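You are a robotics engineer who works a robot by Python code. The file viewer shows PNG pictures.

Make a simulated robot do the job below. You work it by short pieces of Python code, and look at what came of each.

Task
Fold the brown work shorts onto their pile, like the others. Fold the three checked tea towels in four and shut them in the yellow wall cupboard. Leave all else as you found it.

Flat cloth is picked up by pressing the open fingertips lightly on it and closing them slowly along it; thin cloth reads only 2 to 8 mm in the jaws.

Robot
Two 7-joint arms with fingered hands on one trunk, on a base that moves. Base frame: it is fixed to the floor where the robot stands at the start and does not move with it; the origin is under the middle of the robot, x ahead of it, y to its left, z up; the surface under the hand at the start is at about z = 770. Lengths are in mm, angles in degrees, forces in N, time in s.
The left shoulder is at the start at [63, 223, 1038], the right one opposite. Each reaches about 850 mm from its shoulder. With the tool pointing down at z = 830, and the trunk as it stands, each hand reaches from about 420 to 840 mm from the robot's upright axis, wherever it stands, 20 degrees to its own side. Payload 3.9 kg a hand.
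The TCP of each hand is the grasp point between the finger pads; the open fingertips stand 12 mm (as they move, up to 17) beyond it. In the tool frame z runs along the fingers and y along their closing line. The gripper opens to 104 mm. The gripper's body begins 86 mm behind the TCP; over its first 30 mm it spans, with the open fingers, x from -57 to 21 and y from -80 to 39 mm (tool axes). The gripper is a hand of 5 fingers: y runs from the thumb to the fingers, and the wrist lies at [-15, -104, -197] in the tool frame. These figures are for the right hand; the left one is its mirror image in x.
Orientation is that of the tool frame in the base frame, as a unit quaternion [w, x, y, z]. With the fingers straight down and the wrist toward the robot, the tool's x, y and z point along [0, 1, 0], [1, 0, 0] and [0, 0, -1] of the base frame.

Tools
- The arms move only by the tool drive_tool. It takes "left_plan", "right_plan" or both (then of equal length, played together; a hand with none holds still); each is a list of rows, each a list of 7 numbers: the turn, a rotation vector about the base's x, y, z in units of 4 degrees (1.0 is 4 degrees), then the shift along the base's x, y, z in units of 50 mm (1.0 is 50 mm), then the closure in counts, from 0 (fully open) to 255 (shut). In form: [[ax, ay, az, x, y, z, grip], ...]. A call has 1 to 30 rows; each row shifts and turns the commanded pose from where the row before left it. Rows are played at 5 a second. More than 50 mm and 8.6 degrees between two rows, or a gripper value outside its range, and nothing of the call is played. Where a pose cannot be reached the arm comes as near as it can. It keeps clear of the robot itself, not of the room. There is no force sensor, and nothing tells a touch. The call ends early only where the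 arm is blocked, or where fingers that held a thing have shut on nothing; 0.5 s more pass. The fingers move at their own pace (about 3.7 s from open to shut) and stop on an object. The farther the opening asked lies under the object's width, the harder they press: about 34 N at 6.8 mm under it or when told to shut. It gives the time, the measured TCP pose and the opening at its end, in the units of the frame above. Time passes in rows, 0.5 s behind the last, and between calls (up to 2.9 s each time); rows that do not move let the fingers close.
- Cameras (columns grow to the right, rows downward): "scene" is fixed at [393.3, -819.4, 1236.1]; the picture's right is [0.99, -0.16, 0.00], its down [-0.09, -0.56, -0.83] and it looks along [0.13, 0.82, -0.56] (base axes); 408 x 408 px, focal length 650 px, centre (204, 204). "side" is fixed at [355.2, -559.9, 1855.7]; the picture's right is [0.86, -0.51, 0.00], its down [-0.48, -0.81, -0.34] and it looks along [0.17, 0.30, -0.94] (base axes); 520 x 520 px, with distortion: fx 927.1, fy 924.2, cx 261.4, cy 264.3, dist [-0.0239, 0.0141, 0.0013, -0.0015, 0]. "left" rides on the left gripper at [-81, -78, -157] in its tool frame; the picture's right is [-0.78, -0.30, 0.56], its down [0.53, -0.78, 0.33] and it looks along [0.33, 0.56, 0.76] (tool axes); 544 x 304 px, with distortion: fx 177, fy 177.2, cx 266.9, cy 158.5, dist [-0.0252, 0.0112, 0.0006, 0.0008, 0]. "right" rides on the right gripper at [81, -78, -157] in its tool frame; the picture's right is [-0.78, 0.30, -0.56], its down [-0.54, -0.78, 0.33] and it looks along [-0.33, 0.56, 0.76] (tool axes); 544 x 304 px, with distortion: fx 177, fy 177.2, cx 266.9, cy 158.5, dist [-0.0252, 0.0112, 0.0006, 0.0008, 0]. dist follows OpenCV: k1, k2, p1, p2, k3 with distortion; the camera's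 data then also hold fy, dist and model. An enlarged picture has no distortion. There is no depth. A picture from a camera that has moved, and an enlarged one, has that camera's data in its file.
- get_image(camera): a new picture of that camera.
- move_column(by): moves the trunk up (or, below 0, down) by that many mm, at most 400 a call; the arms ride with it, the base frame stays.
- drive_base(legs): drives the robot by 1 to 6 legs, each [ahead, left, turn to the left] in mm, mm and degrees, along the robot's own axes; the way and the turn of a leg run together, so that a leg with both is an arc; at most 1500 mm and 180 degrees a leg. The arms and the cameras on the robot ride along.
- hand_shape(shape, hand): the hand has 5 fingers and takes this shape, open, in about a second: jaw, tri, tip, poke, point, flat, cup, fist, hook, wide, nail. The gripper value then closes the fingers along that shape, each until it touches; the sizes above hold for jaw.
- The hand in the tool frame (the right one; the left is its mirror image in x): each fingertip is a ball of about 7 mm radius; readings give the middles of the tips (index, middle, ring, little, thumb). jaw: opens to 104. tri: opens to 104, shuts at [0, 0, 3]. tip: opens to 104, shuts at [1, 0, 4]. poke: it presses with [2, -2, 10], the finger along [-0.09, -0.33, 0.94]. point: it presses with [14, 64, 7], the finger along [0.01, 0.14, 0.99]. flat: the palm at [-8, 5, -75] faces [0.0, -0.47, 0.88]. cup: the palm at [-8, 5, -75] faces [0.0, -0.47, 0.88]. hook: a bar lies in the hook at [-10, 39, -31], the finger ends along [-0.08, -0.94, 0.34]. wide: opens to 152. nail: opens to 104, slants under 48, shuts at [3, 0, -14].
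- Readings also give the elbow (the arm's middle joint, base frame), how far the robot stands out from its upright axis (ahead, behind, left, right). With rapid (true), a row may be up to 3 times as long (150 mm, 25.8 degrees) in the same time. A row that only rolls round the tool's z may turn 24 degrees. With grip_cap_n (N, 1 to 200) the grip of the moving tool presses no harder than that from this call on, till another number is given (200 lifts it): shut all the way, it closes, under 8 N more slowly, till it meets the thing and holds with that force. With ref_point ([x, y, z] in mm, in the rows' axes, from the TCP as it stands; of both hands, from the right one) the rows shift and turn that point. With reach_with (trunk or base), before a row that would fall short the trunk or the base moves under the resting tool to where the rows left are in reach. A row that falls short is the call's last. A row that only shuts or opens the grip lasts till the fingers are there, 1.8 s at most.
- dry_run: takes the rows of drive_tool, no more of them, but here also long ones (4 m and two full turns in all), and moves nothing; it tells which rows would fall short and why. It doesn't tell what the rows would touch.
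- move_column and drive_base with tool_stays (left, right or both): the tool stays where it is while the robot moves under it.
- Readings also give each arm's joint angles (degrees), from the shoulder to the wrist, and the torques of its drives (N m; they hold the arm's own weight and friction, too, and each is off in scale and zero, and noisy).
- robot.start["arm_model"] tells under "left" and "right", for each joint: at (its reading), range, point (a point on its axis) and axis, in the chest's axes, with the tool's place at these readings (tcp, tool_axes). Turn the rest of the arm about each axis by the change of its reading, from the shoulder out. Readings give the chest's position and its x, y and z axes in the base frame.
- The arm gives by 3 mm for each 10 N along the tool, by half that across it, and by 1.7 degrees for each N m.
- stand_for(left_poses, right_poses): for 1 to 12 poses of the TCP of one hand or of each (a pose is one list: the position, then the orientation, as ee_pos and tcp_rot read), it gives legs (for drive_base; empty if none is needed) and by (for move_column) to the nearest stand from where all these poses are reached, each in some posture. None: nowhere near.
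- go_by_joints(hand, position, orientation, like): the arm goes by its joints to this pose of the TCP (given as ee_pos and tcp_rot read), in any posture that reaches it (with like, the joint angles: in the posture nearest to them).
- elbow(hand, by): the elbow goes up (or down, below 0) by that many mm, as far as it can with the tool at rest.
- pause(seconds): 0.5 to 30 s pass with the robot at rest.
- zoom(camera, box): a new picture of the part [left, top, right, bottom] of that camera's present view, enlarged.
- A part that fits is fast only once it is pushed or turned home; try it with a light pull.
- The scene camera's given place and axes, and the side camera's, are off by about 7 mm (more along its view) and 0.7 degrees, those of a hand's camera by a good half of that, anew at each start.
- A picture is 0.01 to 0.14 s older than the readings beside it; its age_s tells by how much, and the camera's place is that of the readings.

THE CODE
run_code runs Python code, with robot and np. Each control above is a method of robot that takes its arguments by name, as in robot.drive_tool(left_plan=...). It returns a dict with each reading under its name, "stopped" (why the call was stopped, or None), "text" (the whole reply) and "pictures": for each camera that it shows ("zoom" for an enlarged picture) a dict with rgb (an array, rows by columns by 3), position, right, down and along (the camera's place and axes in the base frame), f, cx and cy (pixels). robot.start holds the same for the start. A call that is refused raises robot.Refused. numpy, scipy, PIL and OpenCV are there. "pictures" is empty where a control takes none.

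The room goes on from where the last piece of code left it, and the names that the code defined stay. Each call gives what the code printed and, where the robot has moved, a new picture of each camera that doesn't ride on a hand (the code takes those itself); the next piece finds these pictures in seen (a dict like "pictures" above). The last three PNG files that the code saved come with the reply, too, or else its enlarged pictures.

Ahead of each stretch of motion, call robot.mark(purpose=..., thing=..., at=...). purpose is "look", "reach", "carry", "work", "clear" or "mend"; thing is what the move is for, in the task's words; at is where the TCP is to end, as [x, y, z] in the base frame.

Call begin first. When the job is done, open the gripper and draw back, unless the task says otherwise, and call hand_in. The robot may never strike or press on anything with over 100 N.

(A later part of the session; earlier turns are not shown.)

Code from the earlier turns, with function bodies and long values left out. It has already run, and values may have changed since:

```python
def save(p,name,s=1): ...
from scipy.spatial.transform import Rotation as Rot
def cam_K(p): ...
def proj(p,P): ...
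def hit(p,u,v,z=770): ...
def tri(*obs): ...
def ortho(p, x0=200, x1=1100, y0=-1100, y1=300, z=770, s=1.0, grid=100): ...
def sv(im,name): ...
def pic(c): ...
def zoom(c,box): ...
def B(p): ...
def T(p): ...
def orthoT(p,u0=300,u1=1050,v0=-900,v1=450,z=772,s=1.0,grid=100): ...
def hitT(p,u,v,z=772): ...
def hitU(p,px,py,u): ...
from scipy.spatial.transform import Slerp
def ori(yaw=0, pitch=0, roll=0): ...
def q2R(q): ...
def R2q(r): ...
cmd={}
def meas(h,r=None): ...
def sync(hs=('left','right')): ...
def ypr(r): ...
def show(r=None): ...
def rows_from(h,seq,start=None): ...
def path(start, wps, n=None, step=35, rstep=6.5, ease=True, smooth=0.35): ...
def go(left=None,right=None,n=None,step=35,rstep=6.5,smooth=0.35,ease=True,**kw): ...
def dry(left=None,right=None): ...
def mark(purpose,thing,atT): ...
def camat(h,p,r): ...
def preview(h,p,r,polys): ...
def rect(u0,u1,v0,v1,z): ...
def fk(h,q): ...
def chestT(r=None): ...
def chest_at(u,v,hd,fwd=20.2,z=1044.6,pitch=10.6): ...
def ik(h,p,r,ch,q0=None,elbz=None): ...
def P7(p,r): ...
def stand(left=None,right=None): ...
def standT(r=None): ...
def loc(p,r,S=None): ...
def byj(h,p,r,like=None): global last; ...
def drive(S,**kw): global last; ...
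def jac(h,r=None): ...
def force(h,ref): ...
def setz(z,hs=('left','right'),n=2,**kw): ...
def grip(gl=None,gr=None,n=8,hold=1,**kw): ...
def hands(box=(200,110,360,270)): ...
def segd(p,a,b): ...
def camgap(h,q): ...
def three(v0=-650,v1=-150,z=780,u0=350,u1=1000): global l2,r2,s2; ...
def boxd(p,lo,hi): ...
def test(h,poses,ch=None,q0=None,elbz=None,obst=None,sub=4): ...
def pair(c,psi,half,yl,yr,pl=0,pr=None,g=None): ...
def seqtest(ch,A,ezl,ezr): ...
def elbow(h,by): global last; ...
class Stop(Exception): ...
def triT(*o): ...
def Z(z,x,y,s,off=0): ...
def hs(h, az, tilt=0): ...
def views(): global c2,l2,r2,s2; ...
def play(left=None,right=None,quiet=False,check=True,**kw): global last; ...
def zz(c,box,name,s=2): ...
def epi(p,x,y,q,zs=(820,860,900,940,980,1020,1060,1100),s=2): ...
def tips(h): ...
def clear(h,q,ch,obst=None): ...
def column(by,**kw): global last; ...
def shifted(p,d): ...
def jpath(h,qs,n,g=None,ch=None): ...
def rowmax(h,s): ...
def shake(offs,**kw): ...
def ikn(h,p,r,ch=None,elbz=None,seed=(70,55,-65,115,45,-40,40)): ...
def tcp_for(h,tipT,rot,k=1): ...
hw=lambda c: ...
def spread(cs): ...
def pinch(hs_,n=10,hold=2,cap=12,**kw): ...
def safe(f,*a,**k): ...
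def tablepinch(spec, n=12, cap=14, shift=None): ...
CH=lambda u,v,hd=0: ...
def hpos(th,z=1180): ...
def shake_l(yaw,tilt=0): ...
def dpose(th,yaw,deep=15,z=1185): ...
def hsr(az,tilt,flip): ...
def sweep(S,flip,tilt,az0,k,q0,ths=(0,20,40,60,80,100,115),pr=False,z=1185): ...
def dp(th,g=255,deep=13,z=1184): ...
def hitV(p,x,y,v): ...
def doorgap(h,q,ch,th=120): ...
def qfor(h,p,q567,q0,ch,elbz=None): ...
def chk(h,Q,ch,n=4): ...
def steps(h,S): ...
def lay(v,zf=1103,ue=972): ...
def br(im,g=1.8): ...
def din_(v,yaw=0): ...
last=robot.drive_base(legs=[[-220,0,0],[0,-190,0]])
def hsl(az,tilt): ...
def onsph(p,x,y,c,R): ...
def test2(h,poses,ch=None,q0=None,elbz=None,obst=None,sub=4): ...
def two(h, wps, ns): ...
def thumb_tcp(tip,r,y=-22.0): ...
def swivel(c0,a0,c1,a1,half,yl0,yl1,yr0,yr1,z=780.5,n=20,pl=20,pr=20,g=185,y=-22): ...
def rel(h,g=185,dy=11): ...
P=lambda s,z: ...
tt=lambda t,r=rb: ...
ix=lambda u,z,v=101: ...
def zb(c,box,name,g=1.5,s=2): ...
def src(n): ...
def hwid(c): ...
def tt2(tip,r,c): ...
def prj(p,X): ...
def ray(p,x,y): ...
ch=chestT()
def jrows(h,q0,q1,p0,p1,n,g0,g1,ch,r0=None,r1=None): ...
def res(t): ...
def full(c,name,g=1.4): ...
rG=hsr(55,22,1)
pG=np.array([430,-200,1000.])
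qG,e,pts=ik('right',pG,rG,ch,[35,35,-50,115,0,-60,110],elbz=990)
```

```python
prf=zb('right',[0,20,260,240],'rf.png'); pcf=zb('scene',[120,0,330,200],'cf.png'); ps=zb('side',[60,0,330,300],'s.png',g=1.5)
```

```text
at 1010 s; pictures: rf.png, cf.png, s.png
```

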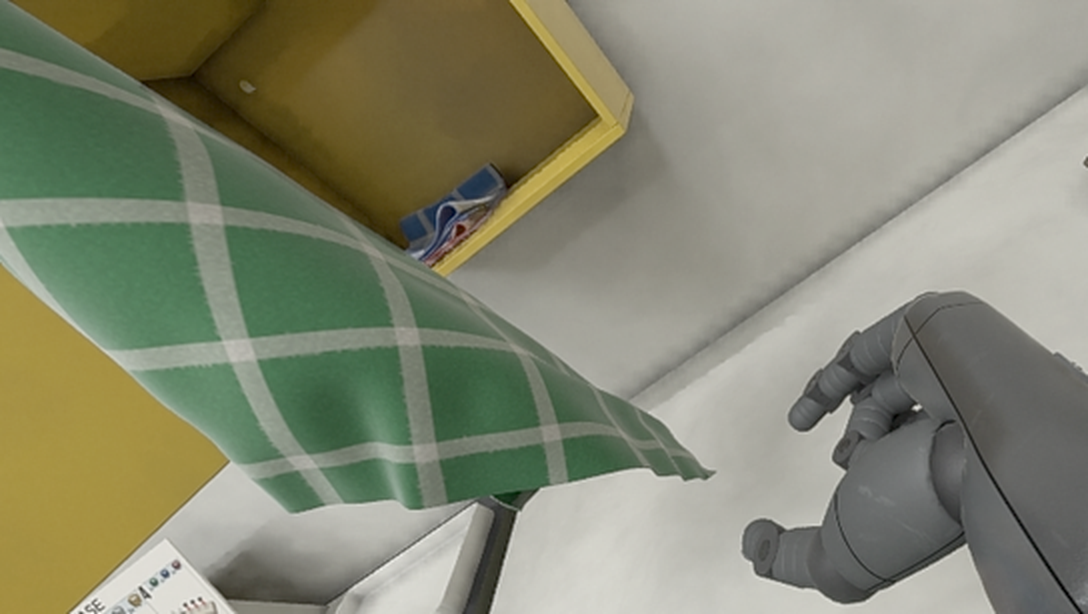

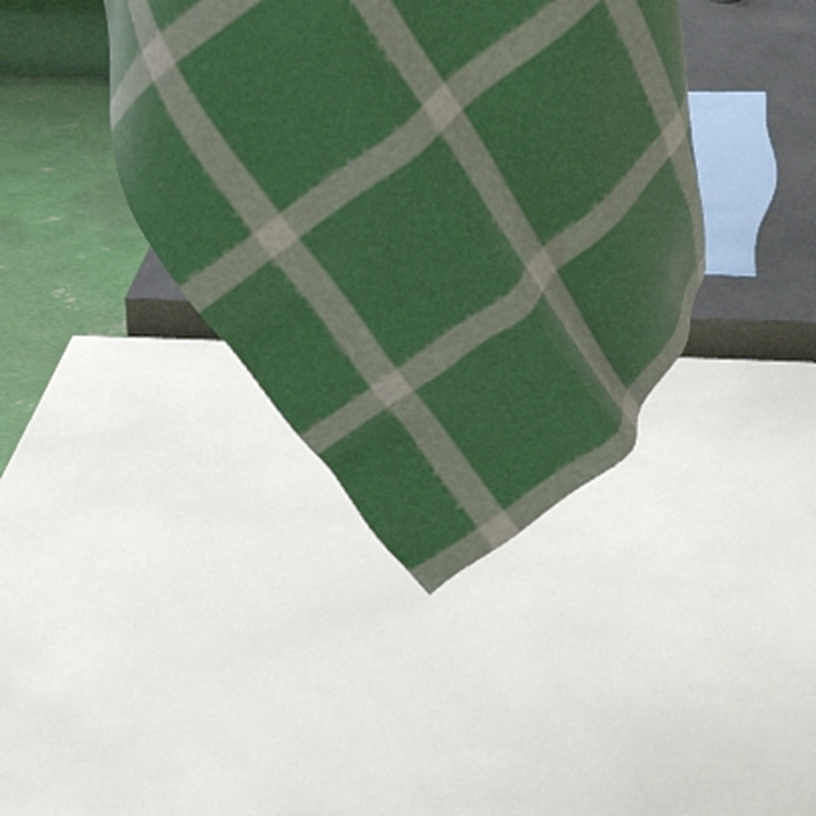

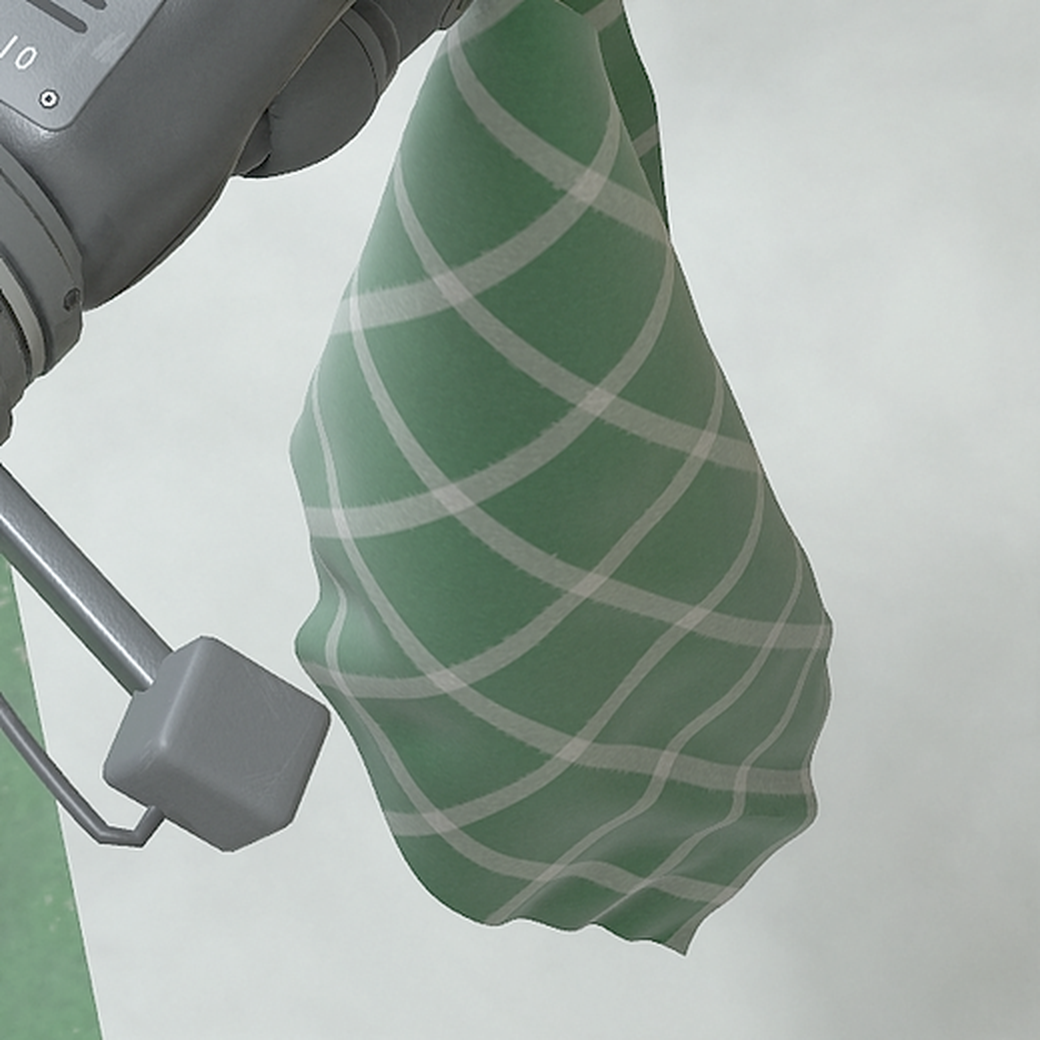

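```python
pin=tips('left')[[0,4]].mean(0); print(pin)
pz=zb('right',[140,175,200,220],'z.png',g=1.8)
for z in (950,965,980,1000): 
    X=hitT(prf,515/2,510/2,z); print(z,X,round(np.linalg.norm(X-pin)))
print('B',triT((prf,714/2,474/2),(pcf,430/2,594/2)))
print('edge',triT((prf,427/2,506/2),(ps,385/2,828/2)),triT((prf,333/2,503/2),(ps,322/2,688/2)))
print('white',triT((pcf,632/2,430/2),(ps,812/2,790/2)),triT((pcf,703/2,280/2),(ps,830/2,635/2)))
```

```text
[ 549.4  -47.  1341.7]
950 [603.3  49.7 950. ] 407
965 [578.7  25.4 965. ] 385
980 [554.2   1.1 980. ] 365
1000 [ 521.4  -31.2 1000. ] 343
B (array([ 562.7, -110.5,  908. ]), [3.1, 3.1])
edge (array([ 468.3,  -91. , 1058. ]), [19.9, 19.9]) (array([ 465.3,  -64.4, 1082. ]), [12.3, 12.3])
white (array([611.1, -81.2, 946.1]), [2.0, 2.0]) (array([626.7, -43.6, 972.3]), [2.5, 2.5])
at 1010 s; pictures: z.png
```

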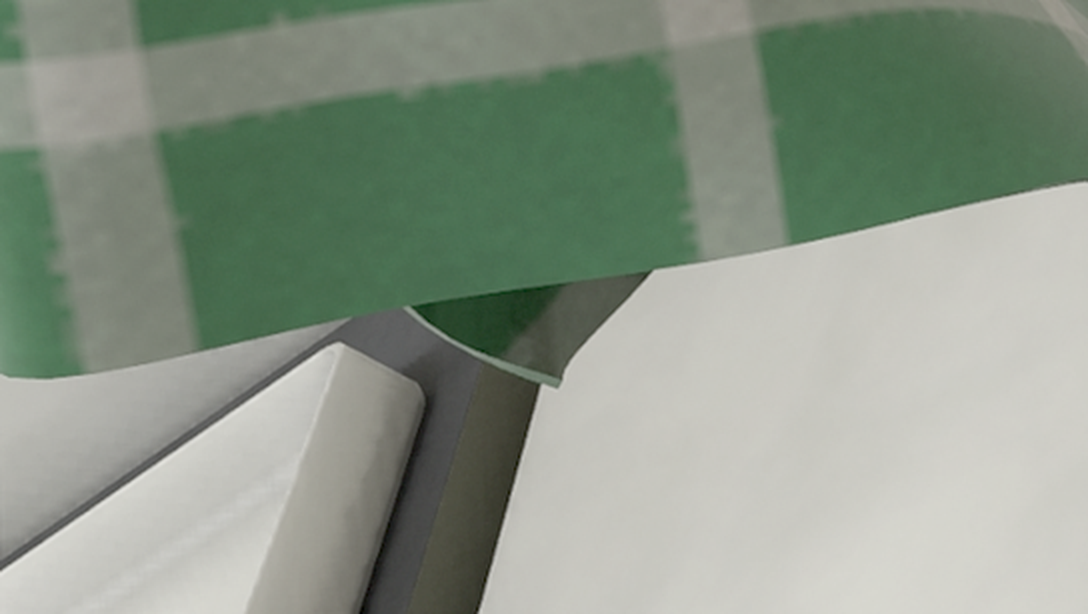

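```python
PA=np.array([578,14,985.])
for az,tl in ((35,12),(45,12),(28,12)):
    rG=hsr(az,tl,1); preA=PA-rG.apply([0,0,85])
    W=[((440,-110,985),hsr((az+55)/2,16,1),150),(preA,rG,150),(PA,rG,150)]
    print(az); test2('right',W)
    print(robot.dry_run(right_plan=rows_from('right',path(cmd['right'],W,16)))['text'].split('\n')[0][:250])
```

```text
35
   r [ 440. -110.  985.] e 0.0 q [ 40.  22. -65. 114. -24. -73. 147.] elb [ 134. -451.  949.] cam 107 cup/table [336  64] door 371
   r [ 510.  -34. 1003.] e 0.0 q [ 47.   1. -65.  88. -33. -76. 154.] elb [ 173. -333.  963.] cam 107 cup/table [277  68] door 269
   r [578.  14. 985.] e 0.0 q [ 54. -11. -64.  60. -35. -63. 162.] elb [ 192. -267. 1001.] cam 107 cup/table [218 140] door 206
every row is in reach
45
   r [ 440. -110.  985.] e 0.0 q [ 40.  25. -64. 114. -21. -66. 146.] elb [ 132. -467.  955.] cam 107 cup/table [333  70] door 372
   r [ 519.  -45. 1003.] e 0.0 q [ 48.   8. -63.  91. -26. -63. 151.] elb [ 175. -375.  966.] cam 107 cup/table [260  71] door 275
   r [578.  14. 985.] e 0.0 q [ 54.  -5. -64.  65. -30. -53. 158.] elb [ 195. -301.  994.] cam 107 cup/table [210 116] door 207
every row is in reach
28
   r [ 440. -110.  985.] e 0.0 q [ 40.  19. -65. 113. -27. -77. 148.] elb [ 136. -438.  945.] cam 107 cup/table [338  62] door 371
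   r [ 505.  -25. 1003.] e 0.0 q [ 47.  -5. -66.  83. -38. -83. 156.] elb [ 172. -300.  966.] cam 107 cup/table [287  71] door 263
   r [578.  14. 985.] e 0.0 q [ 55. -16. -64.  53. -38. -70. 166.] elb [ 189. -239. 1011.] cam 107 cup/table [223 164] door 204
every row is in reach
at 1010 s; pictures: scene, side
```

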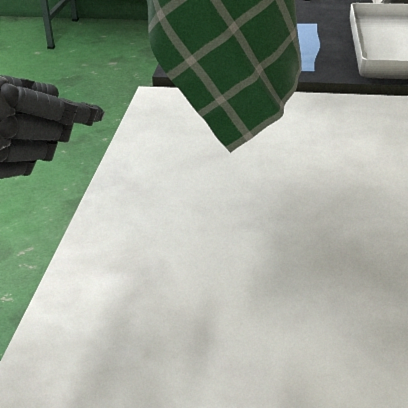

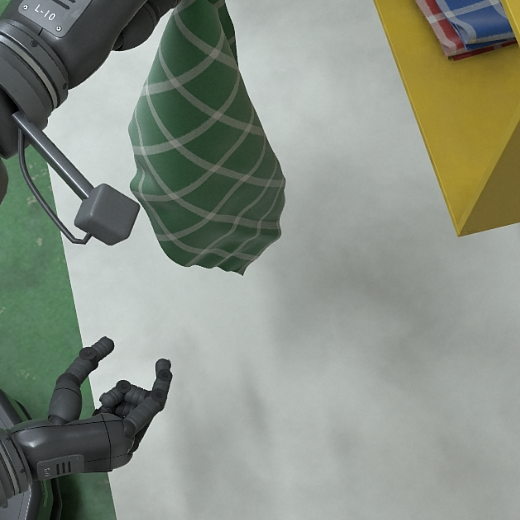

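```python
rG=hsr(30,10,1)
W=[((425,-95,972),hsr(38,14,1),150),((485,-28,968),rG,150)]
test2('right',W)
mark('reach','green tea towel: second corner',PA)
go(right=W,n=10)
pr2=zb('right',[130,60,330,240],'z.png',g=1.7)
pcf=zb('scene',[120,0,330,200],'cf.png')
print(tips('right')[[0,4]])
```

```text
r [425. -95. 972.] e 0.0 q [ 37.  15. -68. 111. -35. -80. 151.] elb [ 125. -414.  929.] cam 107 cup/table [343  52] door 369
   r [485. -28. 968.] e 0.0 q [ 42.  -2. -68.  84. -43. -80. 161.] elb [ 151. -314.  943.] cam 107 cup/table [316  64] door 287
t 1012.9 stopped: None
  left [ 547.6  -47.6 1345.1] ypr [40.2 46.8  0.2] w 0.0 err [-0.4  2.4  0.1] elb [ 243.3   76.5 1295. ] q [ 110.1   -0.5  -75.6   62.3   10.2 -108.3   70.2]
  right [485.1 -28.5 967.7] ypr [-60.5  -0.7  79.7] w 42.8 err [ 0.1 -0.5 -0.3] elb [ 153.9 -316.8  947. ] q [ 42.9  -2.  -68.8  84.8 -41.7 -80.8 161.1]
  base [ -85.5 -122.4] 0.1 chest [-104.2 -123.5 1188.3] trunk [-303.0, 89.0]
[[502.9 -50.6 967.1]
 [473.6  -1.6 966.9]]
at 1013 s; pictures: scene, side, z.png, cf.png
```

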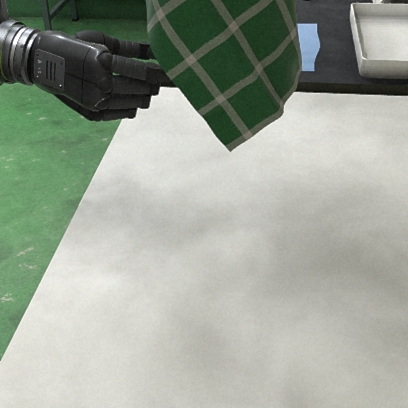

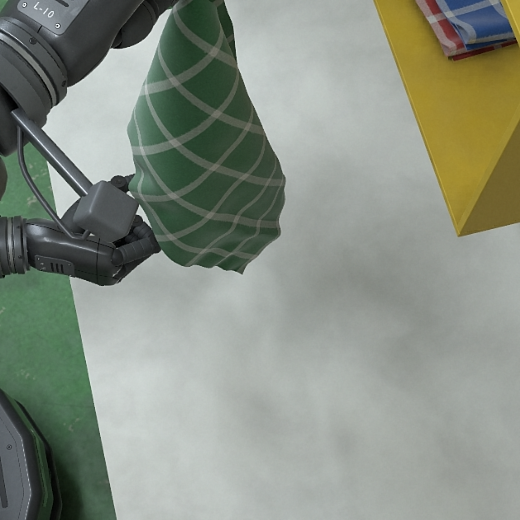

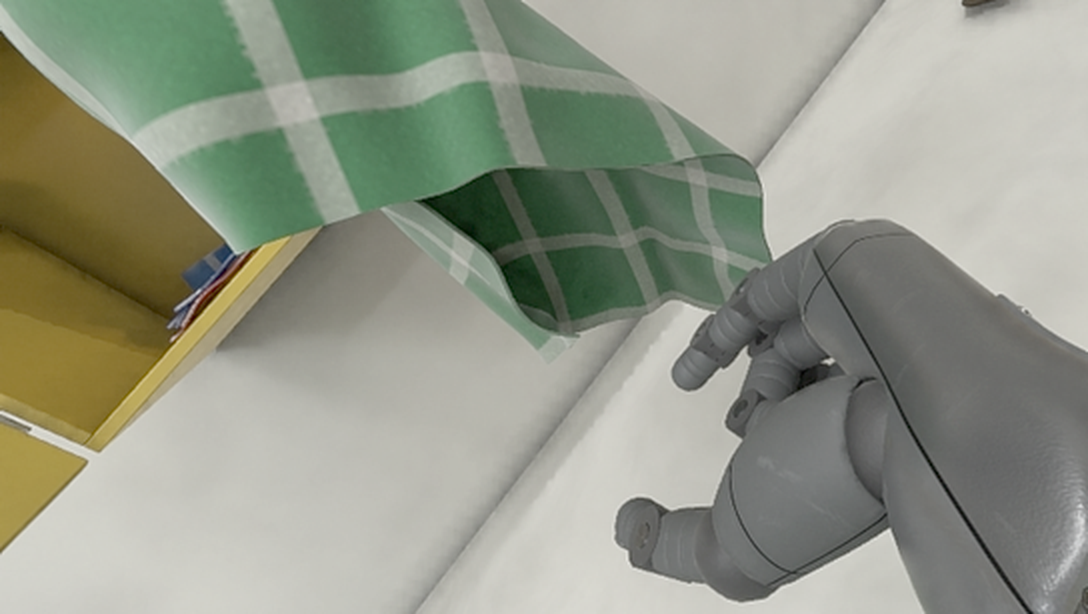

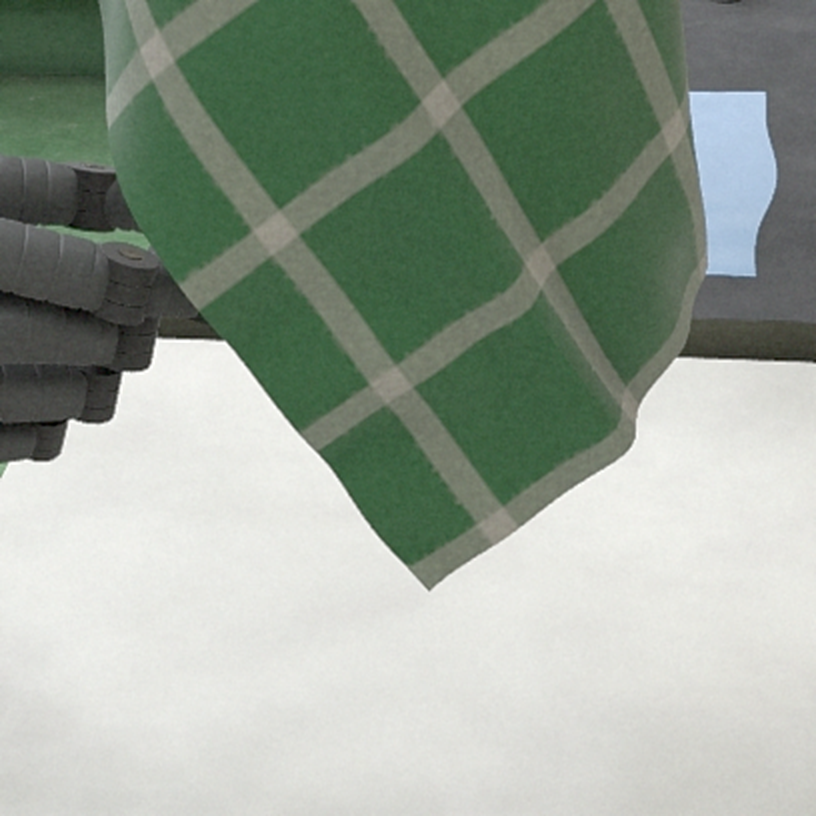

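```python
pz2=zb('right',[190,110,260,175],'z.png',g=1.6)
```

```text
at 1013 s; pictures: z.png
```

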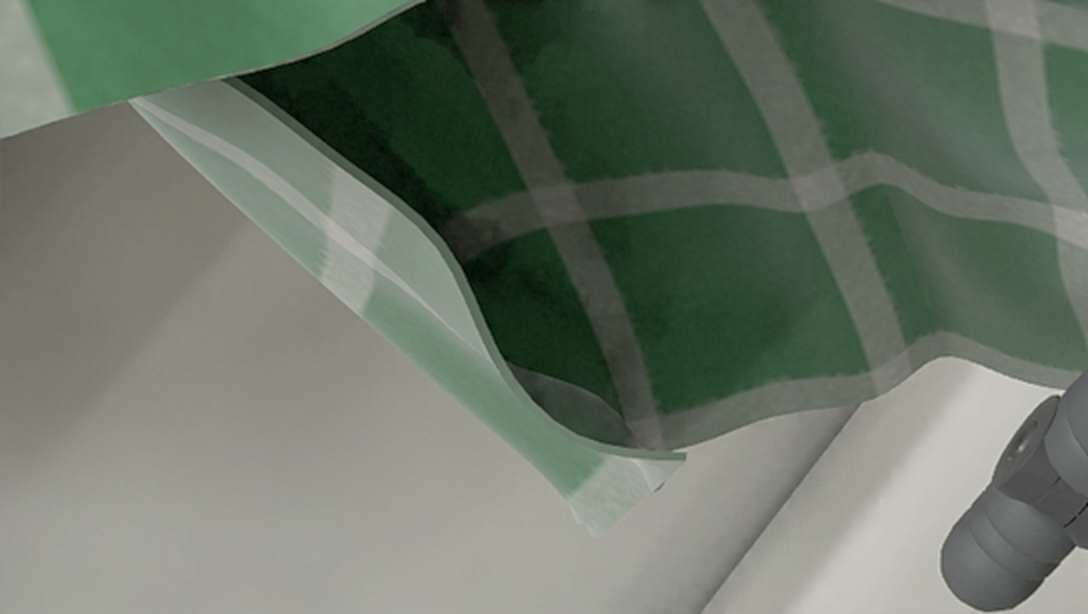

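```python
XA=triT((pz,559/2,384/2),(pz2,686/2,457/2)); print(XA,np.linalg.norm(XA[0]-pin))
XA=XA[0]
print('cam',T(pz2['position']))
# long edge points and hem points by distance from the corner
for nm,(x,y),R_d in (('edge12',(590,445),11),('edge25',(515,375),25),('edge49',(392,200),50),('hem29',(600,533),29)):
    print(nm,[np.round(v) for v in onsph(pz2,x/2,y/2,XA,R_d)])
print('edge tri',triT((pz,410/2,308/2),(pz2,520/2,385/2)))
print('hem from first view',[np.round(v) for v in onsph(pz,652/2,270/2,XA,24)])
```

```text
(array([ 513.8,  -40.3, 1002.4]), [0.9, 0.9]) 341.2113820125038
cam [ 325.3  -31.4 1076.1]
edge12 [array([ 517.,  -34., 1012.]), array([ 517.,  -34., 1012.])]
edge25 [array([ 510.,  -35., 1027.]), array([ 529.,  -36., 1022.])]
edge49 [array([ 499.,  -41., 1050.]), array([ 542.,  -44., 1044.])]
hem29 [array([ 491.,  -27., 1014.]), array([539., -26., 997.])]
edge tri (array([ 517.8,  -35.4, 1021.1]), [2.3, 2.3])
hem from first view [array([ 511.,  -63., 1009.]), array([536., -41., 994.])]
at 1013 s; pictures: none, as the robot has not moved
```

```python
PA=np.array([526,-30,1012.])
for az,tl in ((30,-15),(30,-8),(36,-15)):
    rG=hsr(az,tl,1)
    W=[(PA-rG.apply([0,0,30])+[0,0,-6],rG,150),(PA,rG,150)]
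    print(az,tl); test2('right',W)
    print(robot.dry_run(right_plan=rows_from('right',path(cmd['right'],W,8)))['text'].split('\n')[0][:250])
```

```text
30 -15
   r [501. -44. 998.] e 20.1 q [ 18. -20. -31.  82. -90. -40. 170.] elb [  34. -224.  899.] cam 107 cup/table [297 118] door 285
   r [ 526.  -30. 1012.] e 20.9 q [ 24. -21. -31.  76. -88. -41. 170.] elb [  63. -218.  914.] cam 107 cup/table [270 150] door 258
right hand would fall short: row 5, 6, 8 (row 5: the arm would meet the robot's body; short by 6.0 mm and 4.0 degrees; the last pose is in reach with the trunk moved by 50.0 mm; with reach_with the robot looks for a place from which the rows are in r
30 -8
   r [ 500.  -45. 1002.] e 0.0 q [ 21. -17. -37.  80. -86. -47. 170.] elb [  51. -240.  900.] cam 107 cup/table [298 117] door 283
   r [ 526.  -30. 1012.] e 1.9 q [ 25. -21. -33.  74. -87. -44. 170.] elb [  69. -218.  917.] cam 107 cup/table [270 149] door 256
right hand would fall short: row 8 (row 8: the arm would meet the robot's body; short by 11.0 mm and 0.0 degrees; the last pose is in reach with the trunk moved by -50.0 mm; with reach_with the robot looks for a place from which the rows are in reach
36 -15
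   r [503. -47. 998.] e 15.8 q [ 16. -20. -26.  83. -90. -29. 170.] elb [  24. -224.  896.] cam 107 cup/table [292 107] door 287
   r [ 526.  -30. 1012.] e 16.5 q [ 22. -21. -27.  78. -88. -31. 170.] elb [  54. -219.  909.] cam 107 cup/table [266 144] door 258
right hand would fall short: row 5, 6, 8 (row 5: joint 7 at its end (1 is at the shoulder); short by 4.0 mm and 3.0 degrees; the last pose is in reach with the trunk moved by -100.0 mm; with reach_with the robot looks for a place from which the rows
at 1013 s; pictures: scene, side
```

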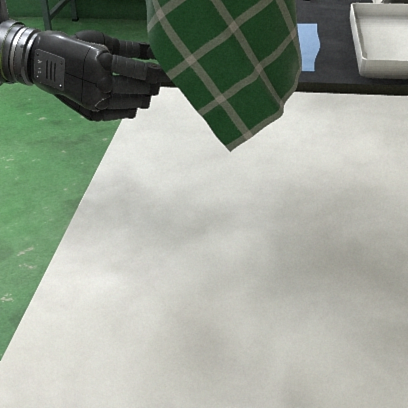

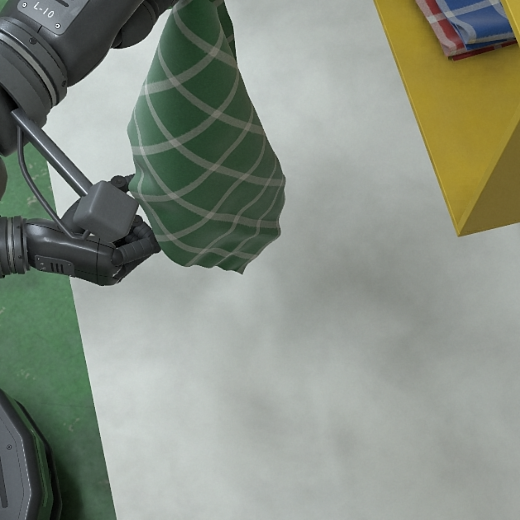

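```python
E=[triT((prf,a_[0]/2,a_[1]/2),(pr2,b_[0]/2,b_[1]/2)) for a_,b_ in (((427,506),(338,219)),((556,481),(528,166)),((648,470),(682,158)),((293,512),(238,251)))]
for e in E: print(e)
for az,tl in ((28,4),(22,6),(30,0)):
    rG=hsr(az,tl,1)
    W=[(PA-rG.apply([0,0,30])+[0,0,-10],rG,150),(PA,rG,150)]
    print(az,tl,[np.round(rG.inv().apply(e[0]-PA)) for e in E]); test2('right',W)
    print(robot.dry_run(right_plan=rows_from('right',path(cmd['right'],W,8)))['text'].split('\n')[0][:250])
```

```text
(array([ 489.6,  -31.7, 1063.6]), [16.8, 16.8])
(array([ 500.8,  -76.9, 1033.9]), [20.2, 20.2])
(array([ 507.5, -114.7, 1000.5]), [16.1, 16.1])
(array([ 483.6,   -7.7, 1086.7]), [2.4, 2.4])
28 4 [array([ 49., -16., -36.]), array([ 19.,  30., -46.]), array([-15.,  66., -55.]), array([ 73., -40., -32.])]
   r [ 500.  -44. 1004.] e 0.0 q [ 45.  -1. -67.  85. -45. -80. 165.] elb [ 163. -322.  954.] cam 107 cup/table [295 124] door 281
   r [ 526.  -30. 1012.] e 0.0 q [ 48.  -4. -66.  78. -44. -77. 166.] elb [ 175. -303.  969.] cam 107 cup/table [268 131] door 255
every row is in reach
22 6 [array([ 48., -12., -40.]), array([ 18.,  34., -43.]), array([-17.,  72., -47.]), array([ 71., -37., -39.])]
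   r [ 498.  -41. 1005.] e 0.0 q [ 45.  -6. -67.  81. -46. -87. 163.] elb [ 164. -295.  959.] cam 107 cup/table [298 130] door 277
   r [ 526.  -30. 1012.] e 0.0 q [ 49.  -9. -65.  74. -45. -83. 165.] elb [ 175. -278.  975.] cam 107 cup/table [270 153] door 253
every row is in reach
30 0 [array([ 52., -17., -32.]), array([ 22.,  28., -45.]), array([-12.,  64., -58.]), array([ 75., -40., -26.])]
   r [ 500.  -45. 1002.] e 0.0 q [ 44.   1. -68.  85. -48. -77. 170.] elb [ 161. -331.  951.] cam 107 cup/table [296 117] door 283
   r [ 526.  -30. 1012.] e 0.0 q [ 46.  -3. -66.  78. -48. -73. 170.] elb [ 169. -308.  962.] cam 107 cup/table [268 122] door 255
every row is in reach
at 1013 s; pictures: scene, side
```

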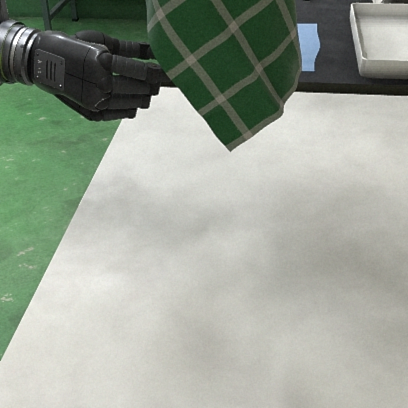

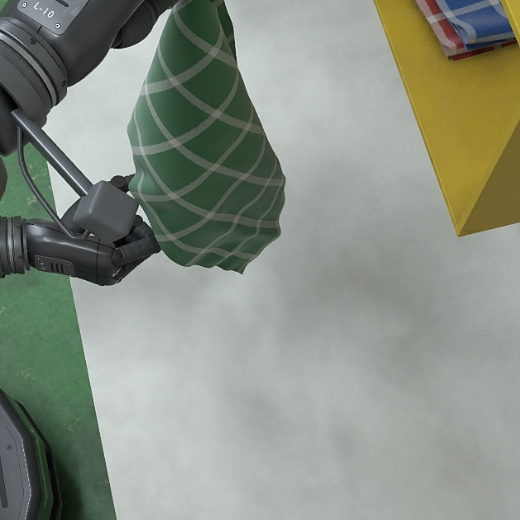

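```python
E=[triT((prf,a_[0]/2,a_[1]/2),(pr2,b_[0]/2,b_[1]/2)) for a_,b_ in (((333,503),(338,219)),((427,506),(528,166)),((556,481),(682,158)),((648,470),(760,192)))]
for e in E: print(e)
for az,tl in ((28,4),(22,6)):
    rG=hsr(az,tl,1); print(az,tl,[np.round(rG.inv().apply(e[0]-PA)) for e in E])
```

```text
(array([ 481.9,  -25.3, 1078.5]), [0.4, 0.4])
(array([ 469.6,  -61.3, 1057.1]), [0.4, 0.4])
(array([ 483. ,  -96.5, 1024.3]), [0.1, 0.1])
(array([ 503.5, -118.5,  986.4]), [1.3, 1.3])
28 4 [array([ 64., -25., -41.]), array([ 41.,   1., -67.]), array([  7.,  39., -70.]), array([-30.,  68., -59.])]
22 6 [array([ 62., -21., -46.]), array([ 38.,   8., -68.]), array([  5.,  46., -66.]), array([-31.,  74., -51.])]
at 1013 s; pictures: none, as the robot has not moved
```

```python
rG=hsr(26,5,1); PA=np.array([523,-20,1010.])
W=[((503,-22,982),rG,150),((518,-20,1000),rG,150),(PA,rG,150)]
go(right=W,n=7,smooth=0.25)
pz3=zb('right',[215,130,325,230],'z.png',g=1.7)
pcf=zb('scene',[120,0,330,200],'cf.png')
print(tips('right')[[0,4]]); print([np.round(np.array(prj(pz3,X))*2) for X in (tips('right')[0],tips('right')[4],tips('right')[[0,4]].mean(0),XA)])
```

```text
t 1014.6 stopped: None
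  left [ 547.8  -47.2 1344.9] ypr [40.2 46.8  0.2] w 0.0 err [-0.2  2.8 -0.1] elb [ 243.3   76.5 1295. ] q [ 110.2   -0.5  -75.6   62.3   10.2 -108.3   70.1]
  right [ 522.7  -19.3 1010.1] ypr [-62.3   1.7  85.1] w 42.8 err [-0.3  0.7  0.1] elb [ 201.1 -300.  1003. ] q [ 56.4  -4.9 -77.2  75.3 -34.1 -85.8 172.4]
  base [ -85.5 -122.4] 0.1 chest [-103.7 -123.3 1187.4] trunk [-303.0, 89.0]
[[ 538.8  -42.6 1010. ]
 [ 513.1    8.4 1009.5]]
[array([549., 251.]), array([453., 537.]), array([505., 382.]), array([637., 307.])]
at 1015 s; pictures: scene, side, z.png, cf.png
```

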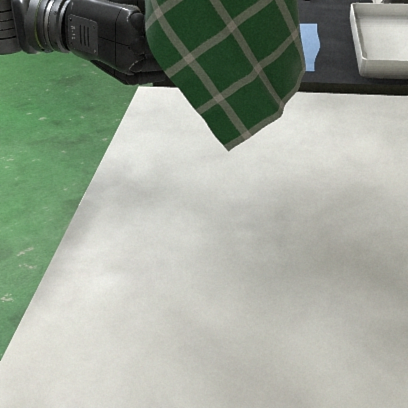

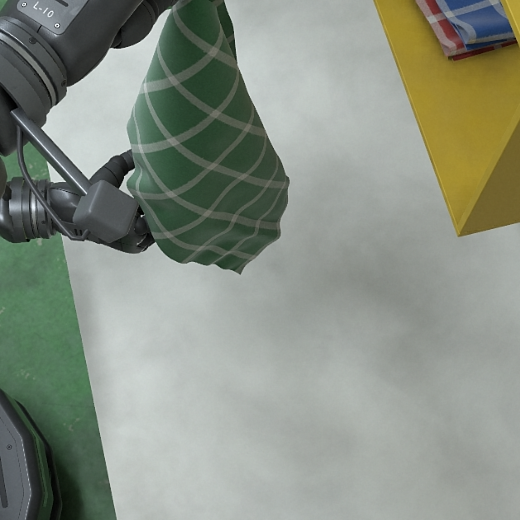

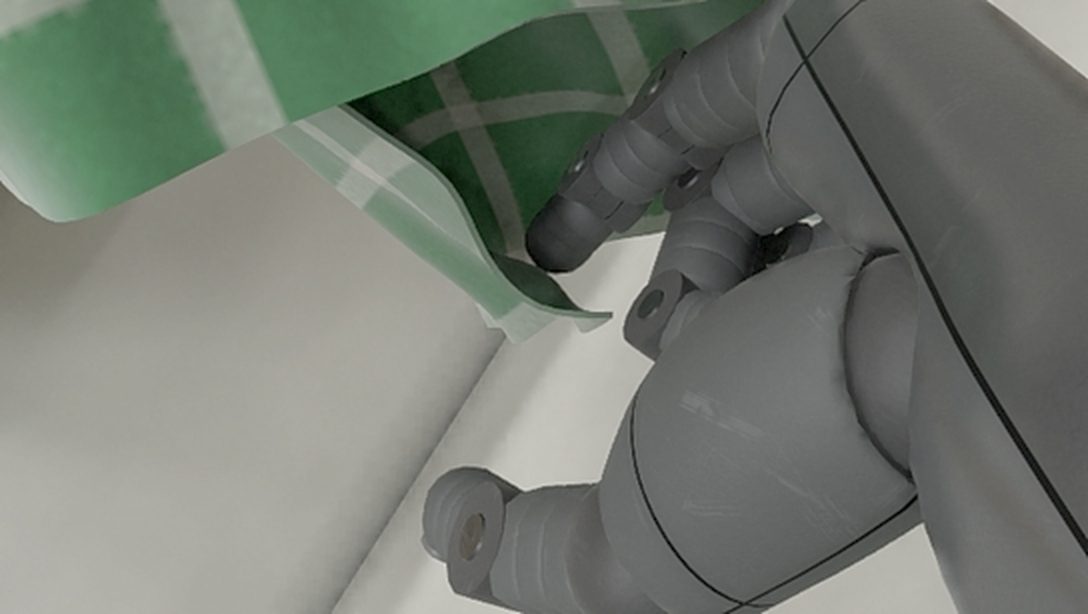

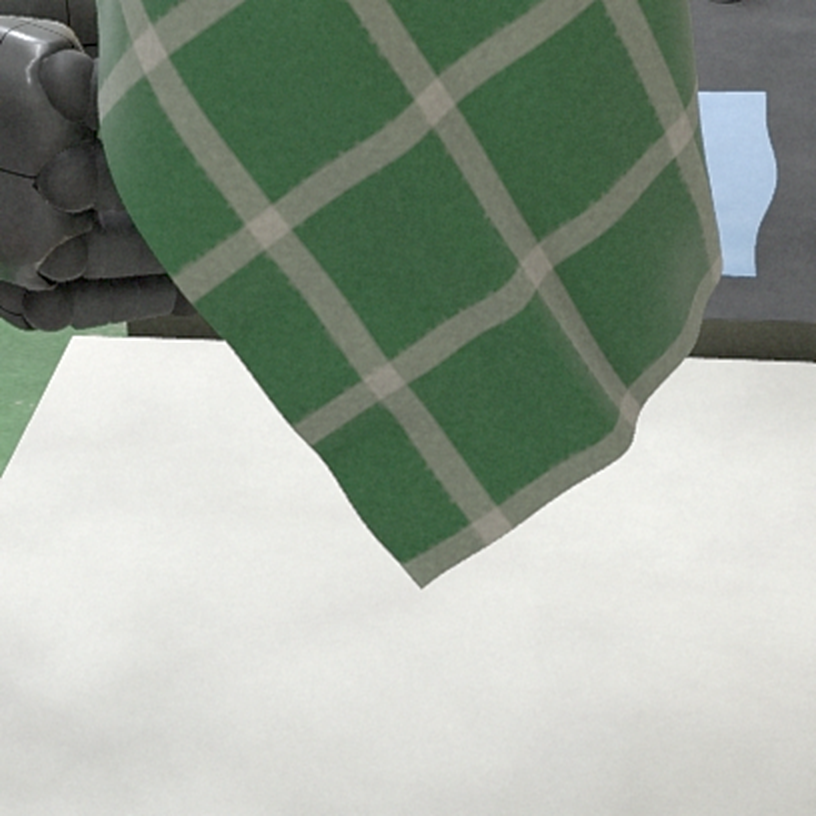

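```python
mid=tips('right')[[0,4]].mean(0)
for z in (1001,1003,1005):
    X=hitT(pz3,611/2,316/2,z); print(X,np.round(rG.inv().apply(X-mid),1))
for z in (1018,1021,1024):
    X=hitT(pz3,490/2,255/2,z); print('edge25',X,np.round(rG.inv().apply(X-mid),1))
X=hitT(pz3,515/2,343/2,997); print('hem29',X,np.round(rG.inv().apply(X-mid),1))
```

```text
[ 521.8  -37.3 1001. ] [ -9.8  16.4 -11.8]
[ 518.6  -36.9 1003. ] [ -8.1  14.6 -14.7]
[ 515.3  -36.5 1005. ] [ -6.3  12.8 -17.6]
edge25 [ 543.1  -35.8 1018. ] [ 8.8 24.3  6.5]
edge25 [ 536.6  -35.  1021. ] [11.3 20.8  0.7]
edge25 [ 530.   -34.3 1024. ] [13.8 17.3 -5.1]
hem29 [554.5 -25.2 997. ] [-10.8  19.9  23.1]
at 1015 s; pictures: none, as the robot has not moved
```

```python
r2_=hsr(28,9,1)
p0=cmd['right'][0]; pm_=np.array([531,-16.5,1010.]); p1=np.array([535,-24,1010.])
seq=[(p0+(pm_-p0)*i/2,Slerp([0,1],Rot.concatenate([rG,r2_]))(i/2),150) for i in (1,2)]
seq+=[(pm_+(p1-pm_)*i/6,r2_,150+105*i/6) for i in range(1,7)]; seq+=[seq[-1]]*3
safe(play,right=seq,grip_cap_n=14); cmd['right']=seq[-1]
pz3=zb('right',[225,145,305,220],'z.png',g=1.7)
print(tips('right')[[0,4]])
```

```text
t 1017.6 stopped: None
  left [ 547.6  -47.5 1345.3] ypr [40.2 46.8  0.2] w 0.0 err [-0.4  2.5  0.3] elb [ 243.3   76.5 1296. ] q [ 110.    -0.4  -75.7   62.4   10.2 -108.4   70.2]
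  right [ 535.1  -23.8 1010. ] ypr [-62.7  -0.8  81. ] w 0.0 err [0.1 0.2 0. ] elb [ 215.1 -312.6 1024. ] q [ 61.   -2.6 -79.9  76.1 -25.2 -84.7 171.3]
  base [ -85.5 -122.4] 0.1 chest [-103.8 -123.4 1188.8] trunk [-303.0, 89.0]
[[ 541.1  -27.1 1010.4]
 [ 533.4  -14.1 1008.7]]
at 1018 s; pictures: scene, side, z.png
```

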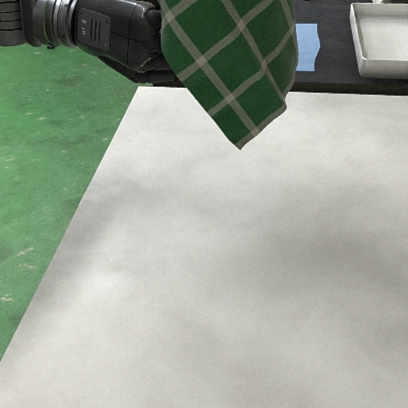

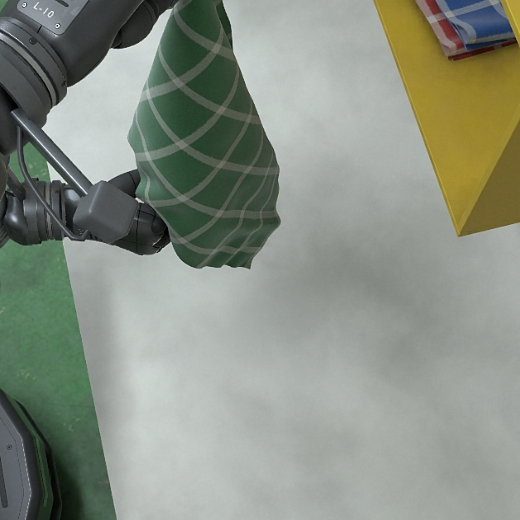

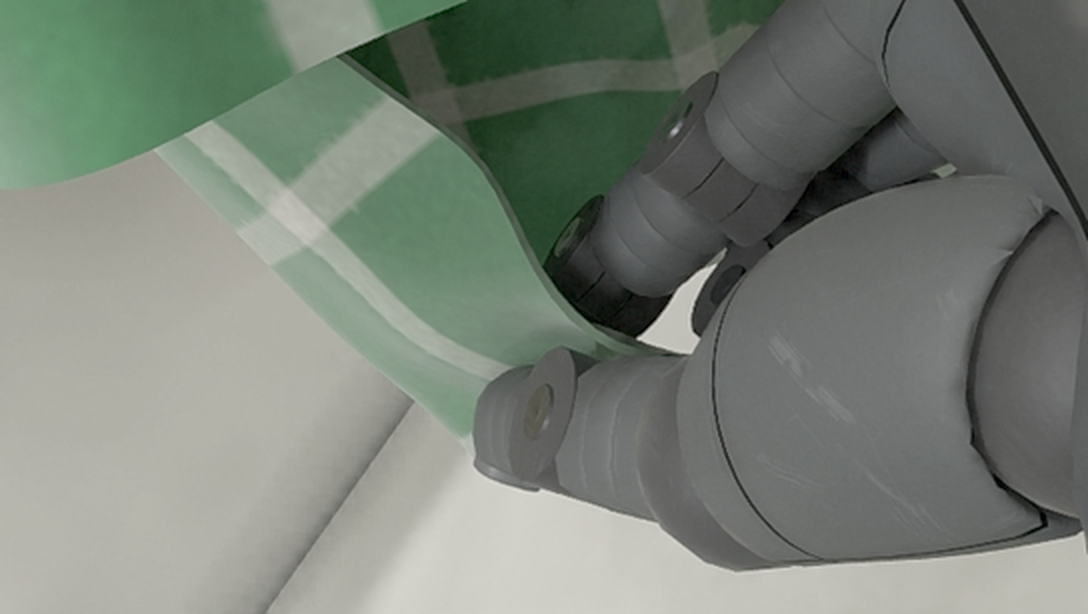

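```python
Rw=[((505,20,1012),hsr(36,12,1),255),((430,-20,1012),hsr(50,16,1),255),((378,-130,1018),hsr(70,30,1),255),((352,-240,1030),hsr(85,58,1),255),((332,-283,1040),ori(0,2),255)]
Lw=[((560,-205,1268),ori(0,42),255),((612,-175,1258),ori(0,42),255),((622,-90,1240),ori(0,38),255),((520,22,1170),ori(0,22),255),((332,78,1040),ori(0,2),255)]
ns=[9,5,6,7,9]
SL=two('left',Lw,ns); SR=two('right',Rw,ns)
print([round(np.linalg.norm(a_[0]-b_[0])) for a_,b_ in zip(SL,SR)],steps('left',SL),steps('right',SR))
test2('left',Lw); test2('right',Rw)
idx=sorted(set(np.linspace(0,len(SL)-1,30).round().astype(int)))
print(robot.dry_run(left_plan=rows_from('left',[SL[i] for i in idx]),right_plan=rows_from('right',[SR[i] for i in idx]))['text'])
```

```text
[332, 329, 326, 324, 323, 323, 324, 327, 331, 336, 339, 338, 336, 337, 335, 329, 322, 322, 324, 322, 315, 313, 317, 325, 332, 334, 331, 329, 329, 331, 334, 338, 342, 348, 354, 361] (np.float64(4.6), np.float64(30.7)) (np.float64(6.0), np.float64(27.4))
   l [ 560. -205. 1268.] e 0.0 q [100.  -1. -71.  73.  18. -80.  67.] elb [ 259.   79. 1240.] cam 107 cup/table [203 411] door 225
   l [ 612. -175. 1258.] e 0.0 q [ 99.   1. -71.  64.  18. -70.  64.] elb [ 260.   88. 1233.] cam 107 cup/table [152 404] door 218
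   l [ 622.  -90. 1240.] e 0.0 q [ 96.  13. -69.  72.  24. -69.  59.] elb [ 258.  156. 1219.] cam 107 cup/table [140 391] door 162
   l [ 520.   22. 1170.] e 0.0 q [ 91.  36. -65. 100.  42. -83.  56.] elb [ 213.  277. 1190.] cam 107 cup/table [162 346] door 126
   l [ 332.   78. 1040.] e 0.0 q [ 79.  58. -65. 133.  57. -92.  68.] elb [ 124.  368. 1152.] cam 107 cup/table [275 315] door 142
   r [ 505.   20. 1012.] e 0.0 q [ 61.  -4. -80.  81. -22. -82. 166.] elb [ 215. -305. 1023.] cam 107 cup/table [263 185] door 224
   r [ 430.  -20. 1012.] e 0.0 q [ 59.  13. -82. 108. -16. -80. 159.] elb [ 209. -402. 1017.] cam 107 cup/table [294 140] door 242
   r [ 378. -130. 1018.] e 0.0 q [ 69.  44. -83. 129.  11. -59. 142.] elb [ 164. -560. 1096.] cam 107 cup/table [342 146] door 323
   r [ 352. -240. 1030.] e 0.0 q [ 91.  61. -89. 130.  56. -55.  96.] elb [ 110. -622. 1188.] cam 107 cup/table [357 242] door 434
   r [ 332. -283. 1040.] e 0.0 q [104.  52. -94. 132.  61. -83.  82.] elb [ 146. -592. 1234.] cam 107 cup/table [373 283] door 514
every row is in reach
left fingertips at the last pose, as now bent (base frame): [[344.0, -19.0, 1037.0], [338.0, -6.0, 1099.0], [341.0, 9.0, 1107.0], [343.0, 21.0, 1111.0], [337.0, -10.0, 1038.0]]
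right fingertips at the last pose, as now bent (base frame): [[244.0, -363.0, 1036.0], [233.0, -370.0, 1097.0], [226.0, -385.0, 1104.0], [220.0, -396.0, 1109.0], [231.0, -362.0, 1036.0]]
at 1019 s; pictures: scene, side
```

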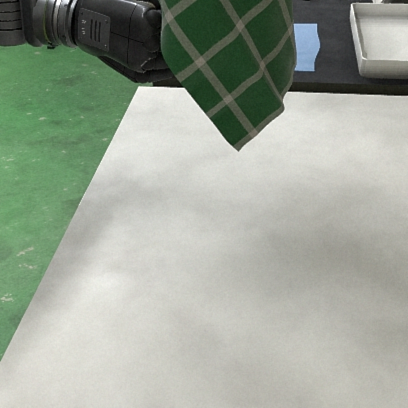

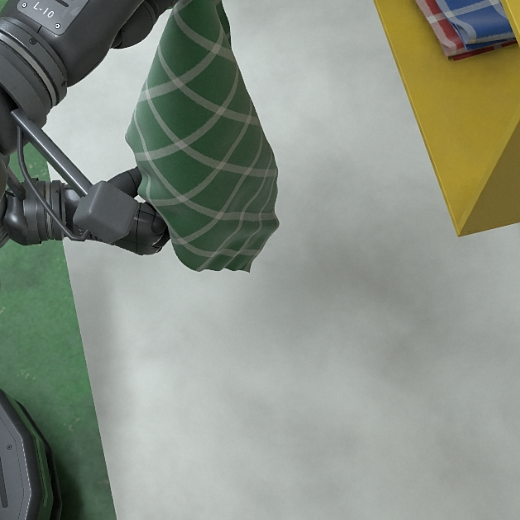

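```python
mark('work','green tea towel: spread it by its long edge',(332,-283,1040))
Rw1=[((505,22,1012),hsr(36,12,1),255),((450,-2,1012),hsr(46,15,1),255)]
Lw1=[((560,-218,1266),ori(0,42),255),((605,-200,1252),ori(0,42),255)]
SL=two('left',Lw1,[10,4]); SR=two('right',Rw1,[10,4])
print(max(round(np.linalg.norm(a_[0]-b_[0])) for a_,b_ in zip(SL,SR)))
safe(play,left=SL,right=SR)
prf=full('right','rf.png'); plf=full('left','lf.png')
```

```text
348
t 1022.9 stopped: None
  left [ 604.4 -199.9 1252.5] ypr [ 0.2 41.7  0.1] w 0.0 err [-0.6  0.1  0.5] elb [ 257.2   68.  1235. ] q [ 99.1  -2.1 -72.3  62.8  17.8 -71.7  65.6]
  right [ 449.8   -2.6 1012.2] ypr [-44.1  -0.   75.1] w 0.0 err [-0.2 -0.6  0.2] elb [ 195.3 -363.1  990. ] q [ 53.9   6.2 -75.9 100.6 -21.7 -80.4 154.6]
  base [ -85.5 -122.4] 0.1 chest [-103.9 -124.  1187.7] trunk [-303.0, 89.0]
at 1023 s; pictures: scene, side, rf.png, lf.png
```

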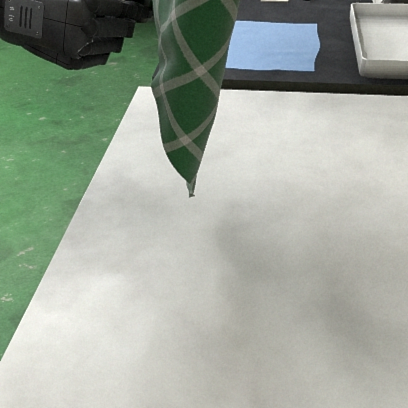

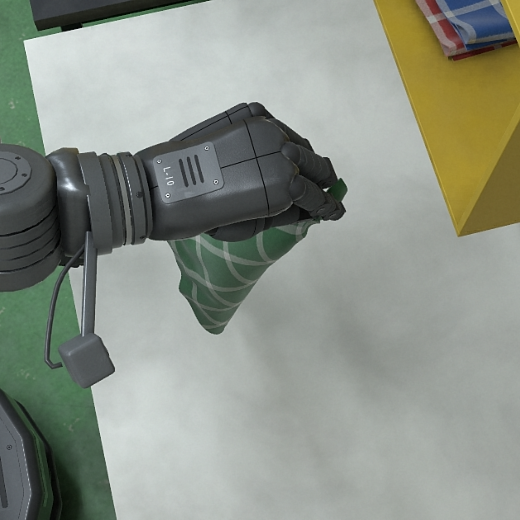

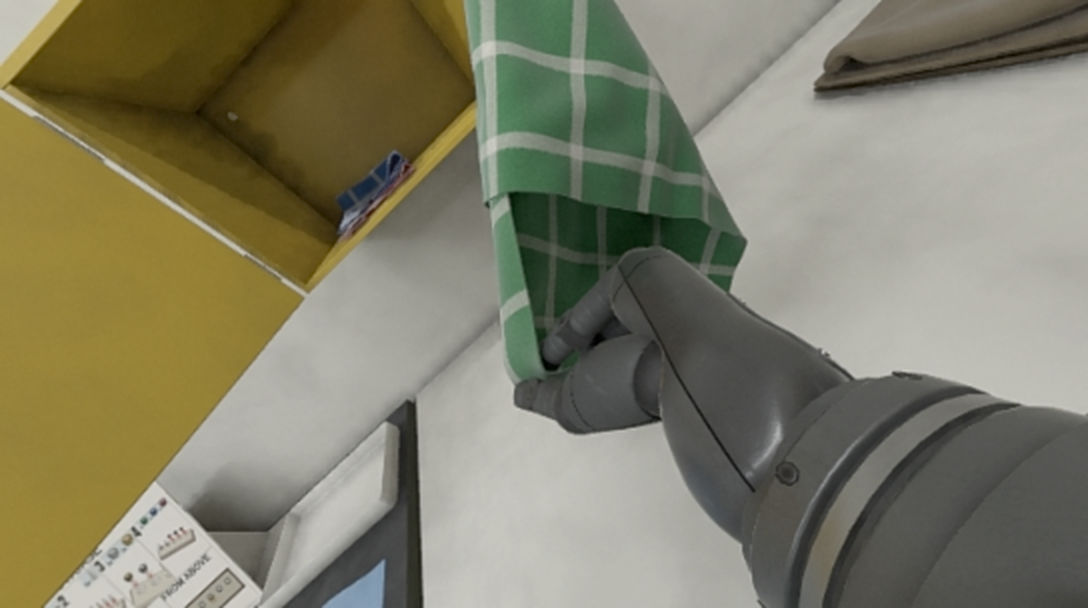

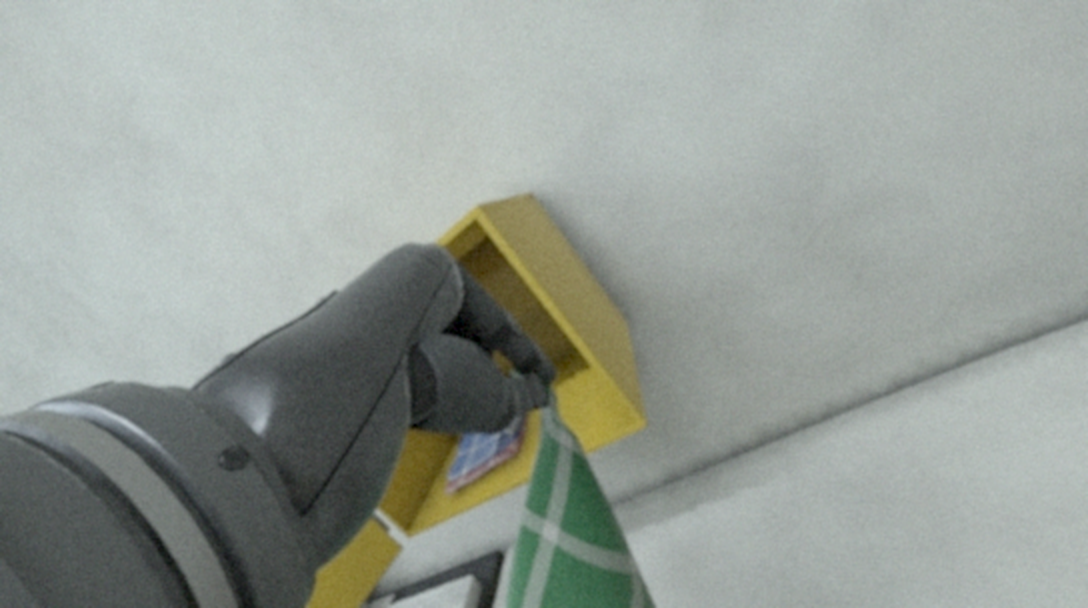

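```python
Rw2=[((372,-110,1018),hsr(68,28,1),255),((345,-235,1032),hsr(85,58,1),255),((330,-283,1042),ori(0,2),255)]
Lw2=[((640,-110,1225),ori(5,38),255),((540,28,1150),ori(5,20),255),((330,80,1042),ori(0,2),255)]
ns=[8,8,9]
SL=two('left',Lw2,ns); SR=two('right',Rw2,ns)
print([round(np.linalg.norm(a_[0]-b_[0])) for a_,b_ in zip(SL,SR)],steps('left',SL),steps('right',SR))
safe(play,left=SL,right=SR)
prf=full('right','rf.png'); plf=full('left','lf.png')
```

```text
[341, 335, 330, 326, 324, 323, 325, 329, 329, 323, 315, 312, 316, 328, 337, 339, 335, 333, 333, 335, 339, 344, 350, 356, 363] (np.float64(3.0), np.float64(31.4)) (np.float64(5.8), np.float64(21.7))
t 1031.8 stopped: None
  left [ 327.6   79.9 1043.4] ypr [-0.2  2.1 -0.1] w 0.0 err [-2.4 -0.1  1.4] elb [ 118.8  367.3 1147. ] q [ 76.3  58.1 -60.9 133.6  57.8 -93.6  67.2]
  right [ 329.1 -281.8 1042.1] ypr [-0.   2.1 -0.1] w 0.0 err [-0.9  1.2  0.1] elb [ 151.9 -591.1 1202. ] q [ 94.8  51.4 -82.5 132.3  59.5 -89.3  79.5]
  base [ -85.5 -122.4] 0.1 chest [-105.5 -123.3 1188.3] trunk [-303.0, 89.0]
at 1032 s; pictures: scene, side, rf.png, lf.png
```

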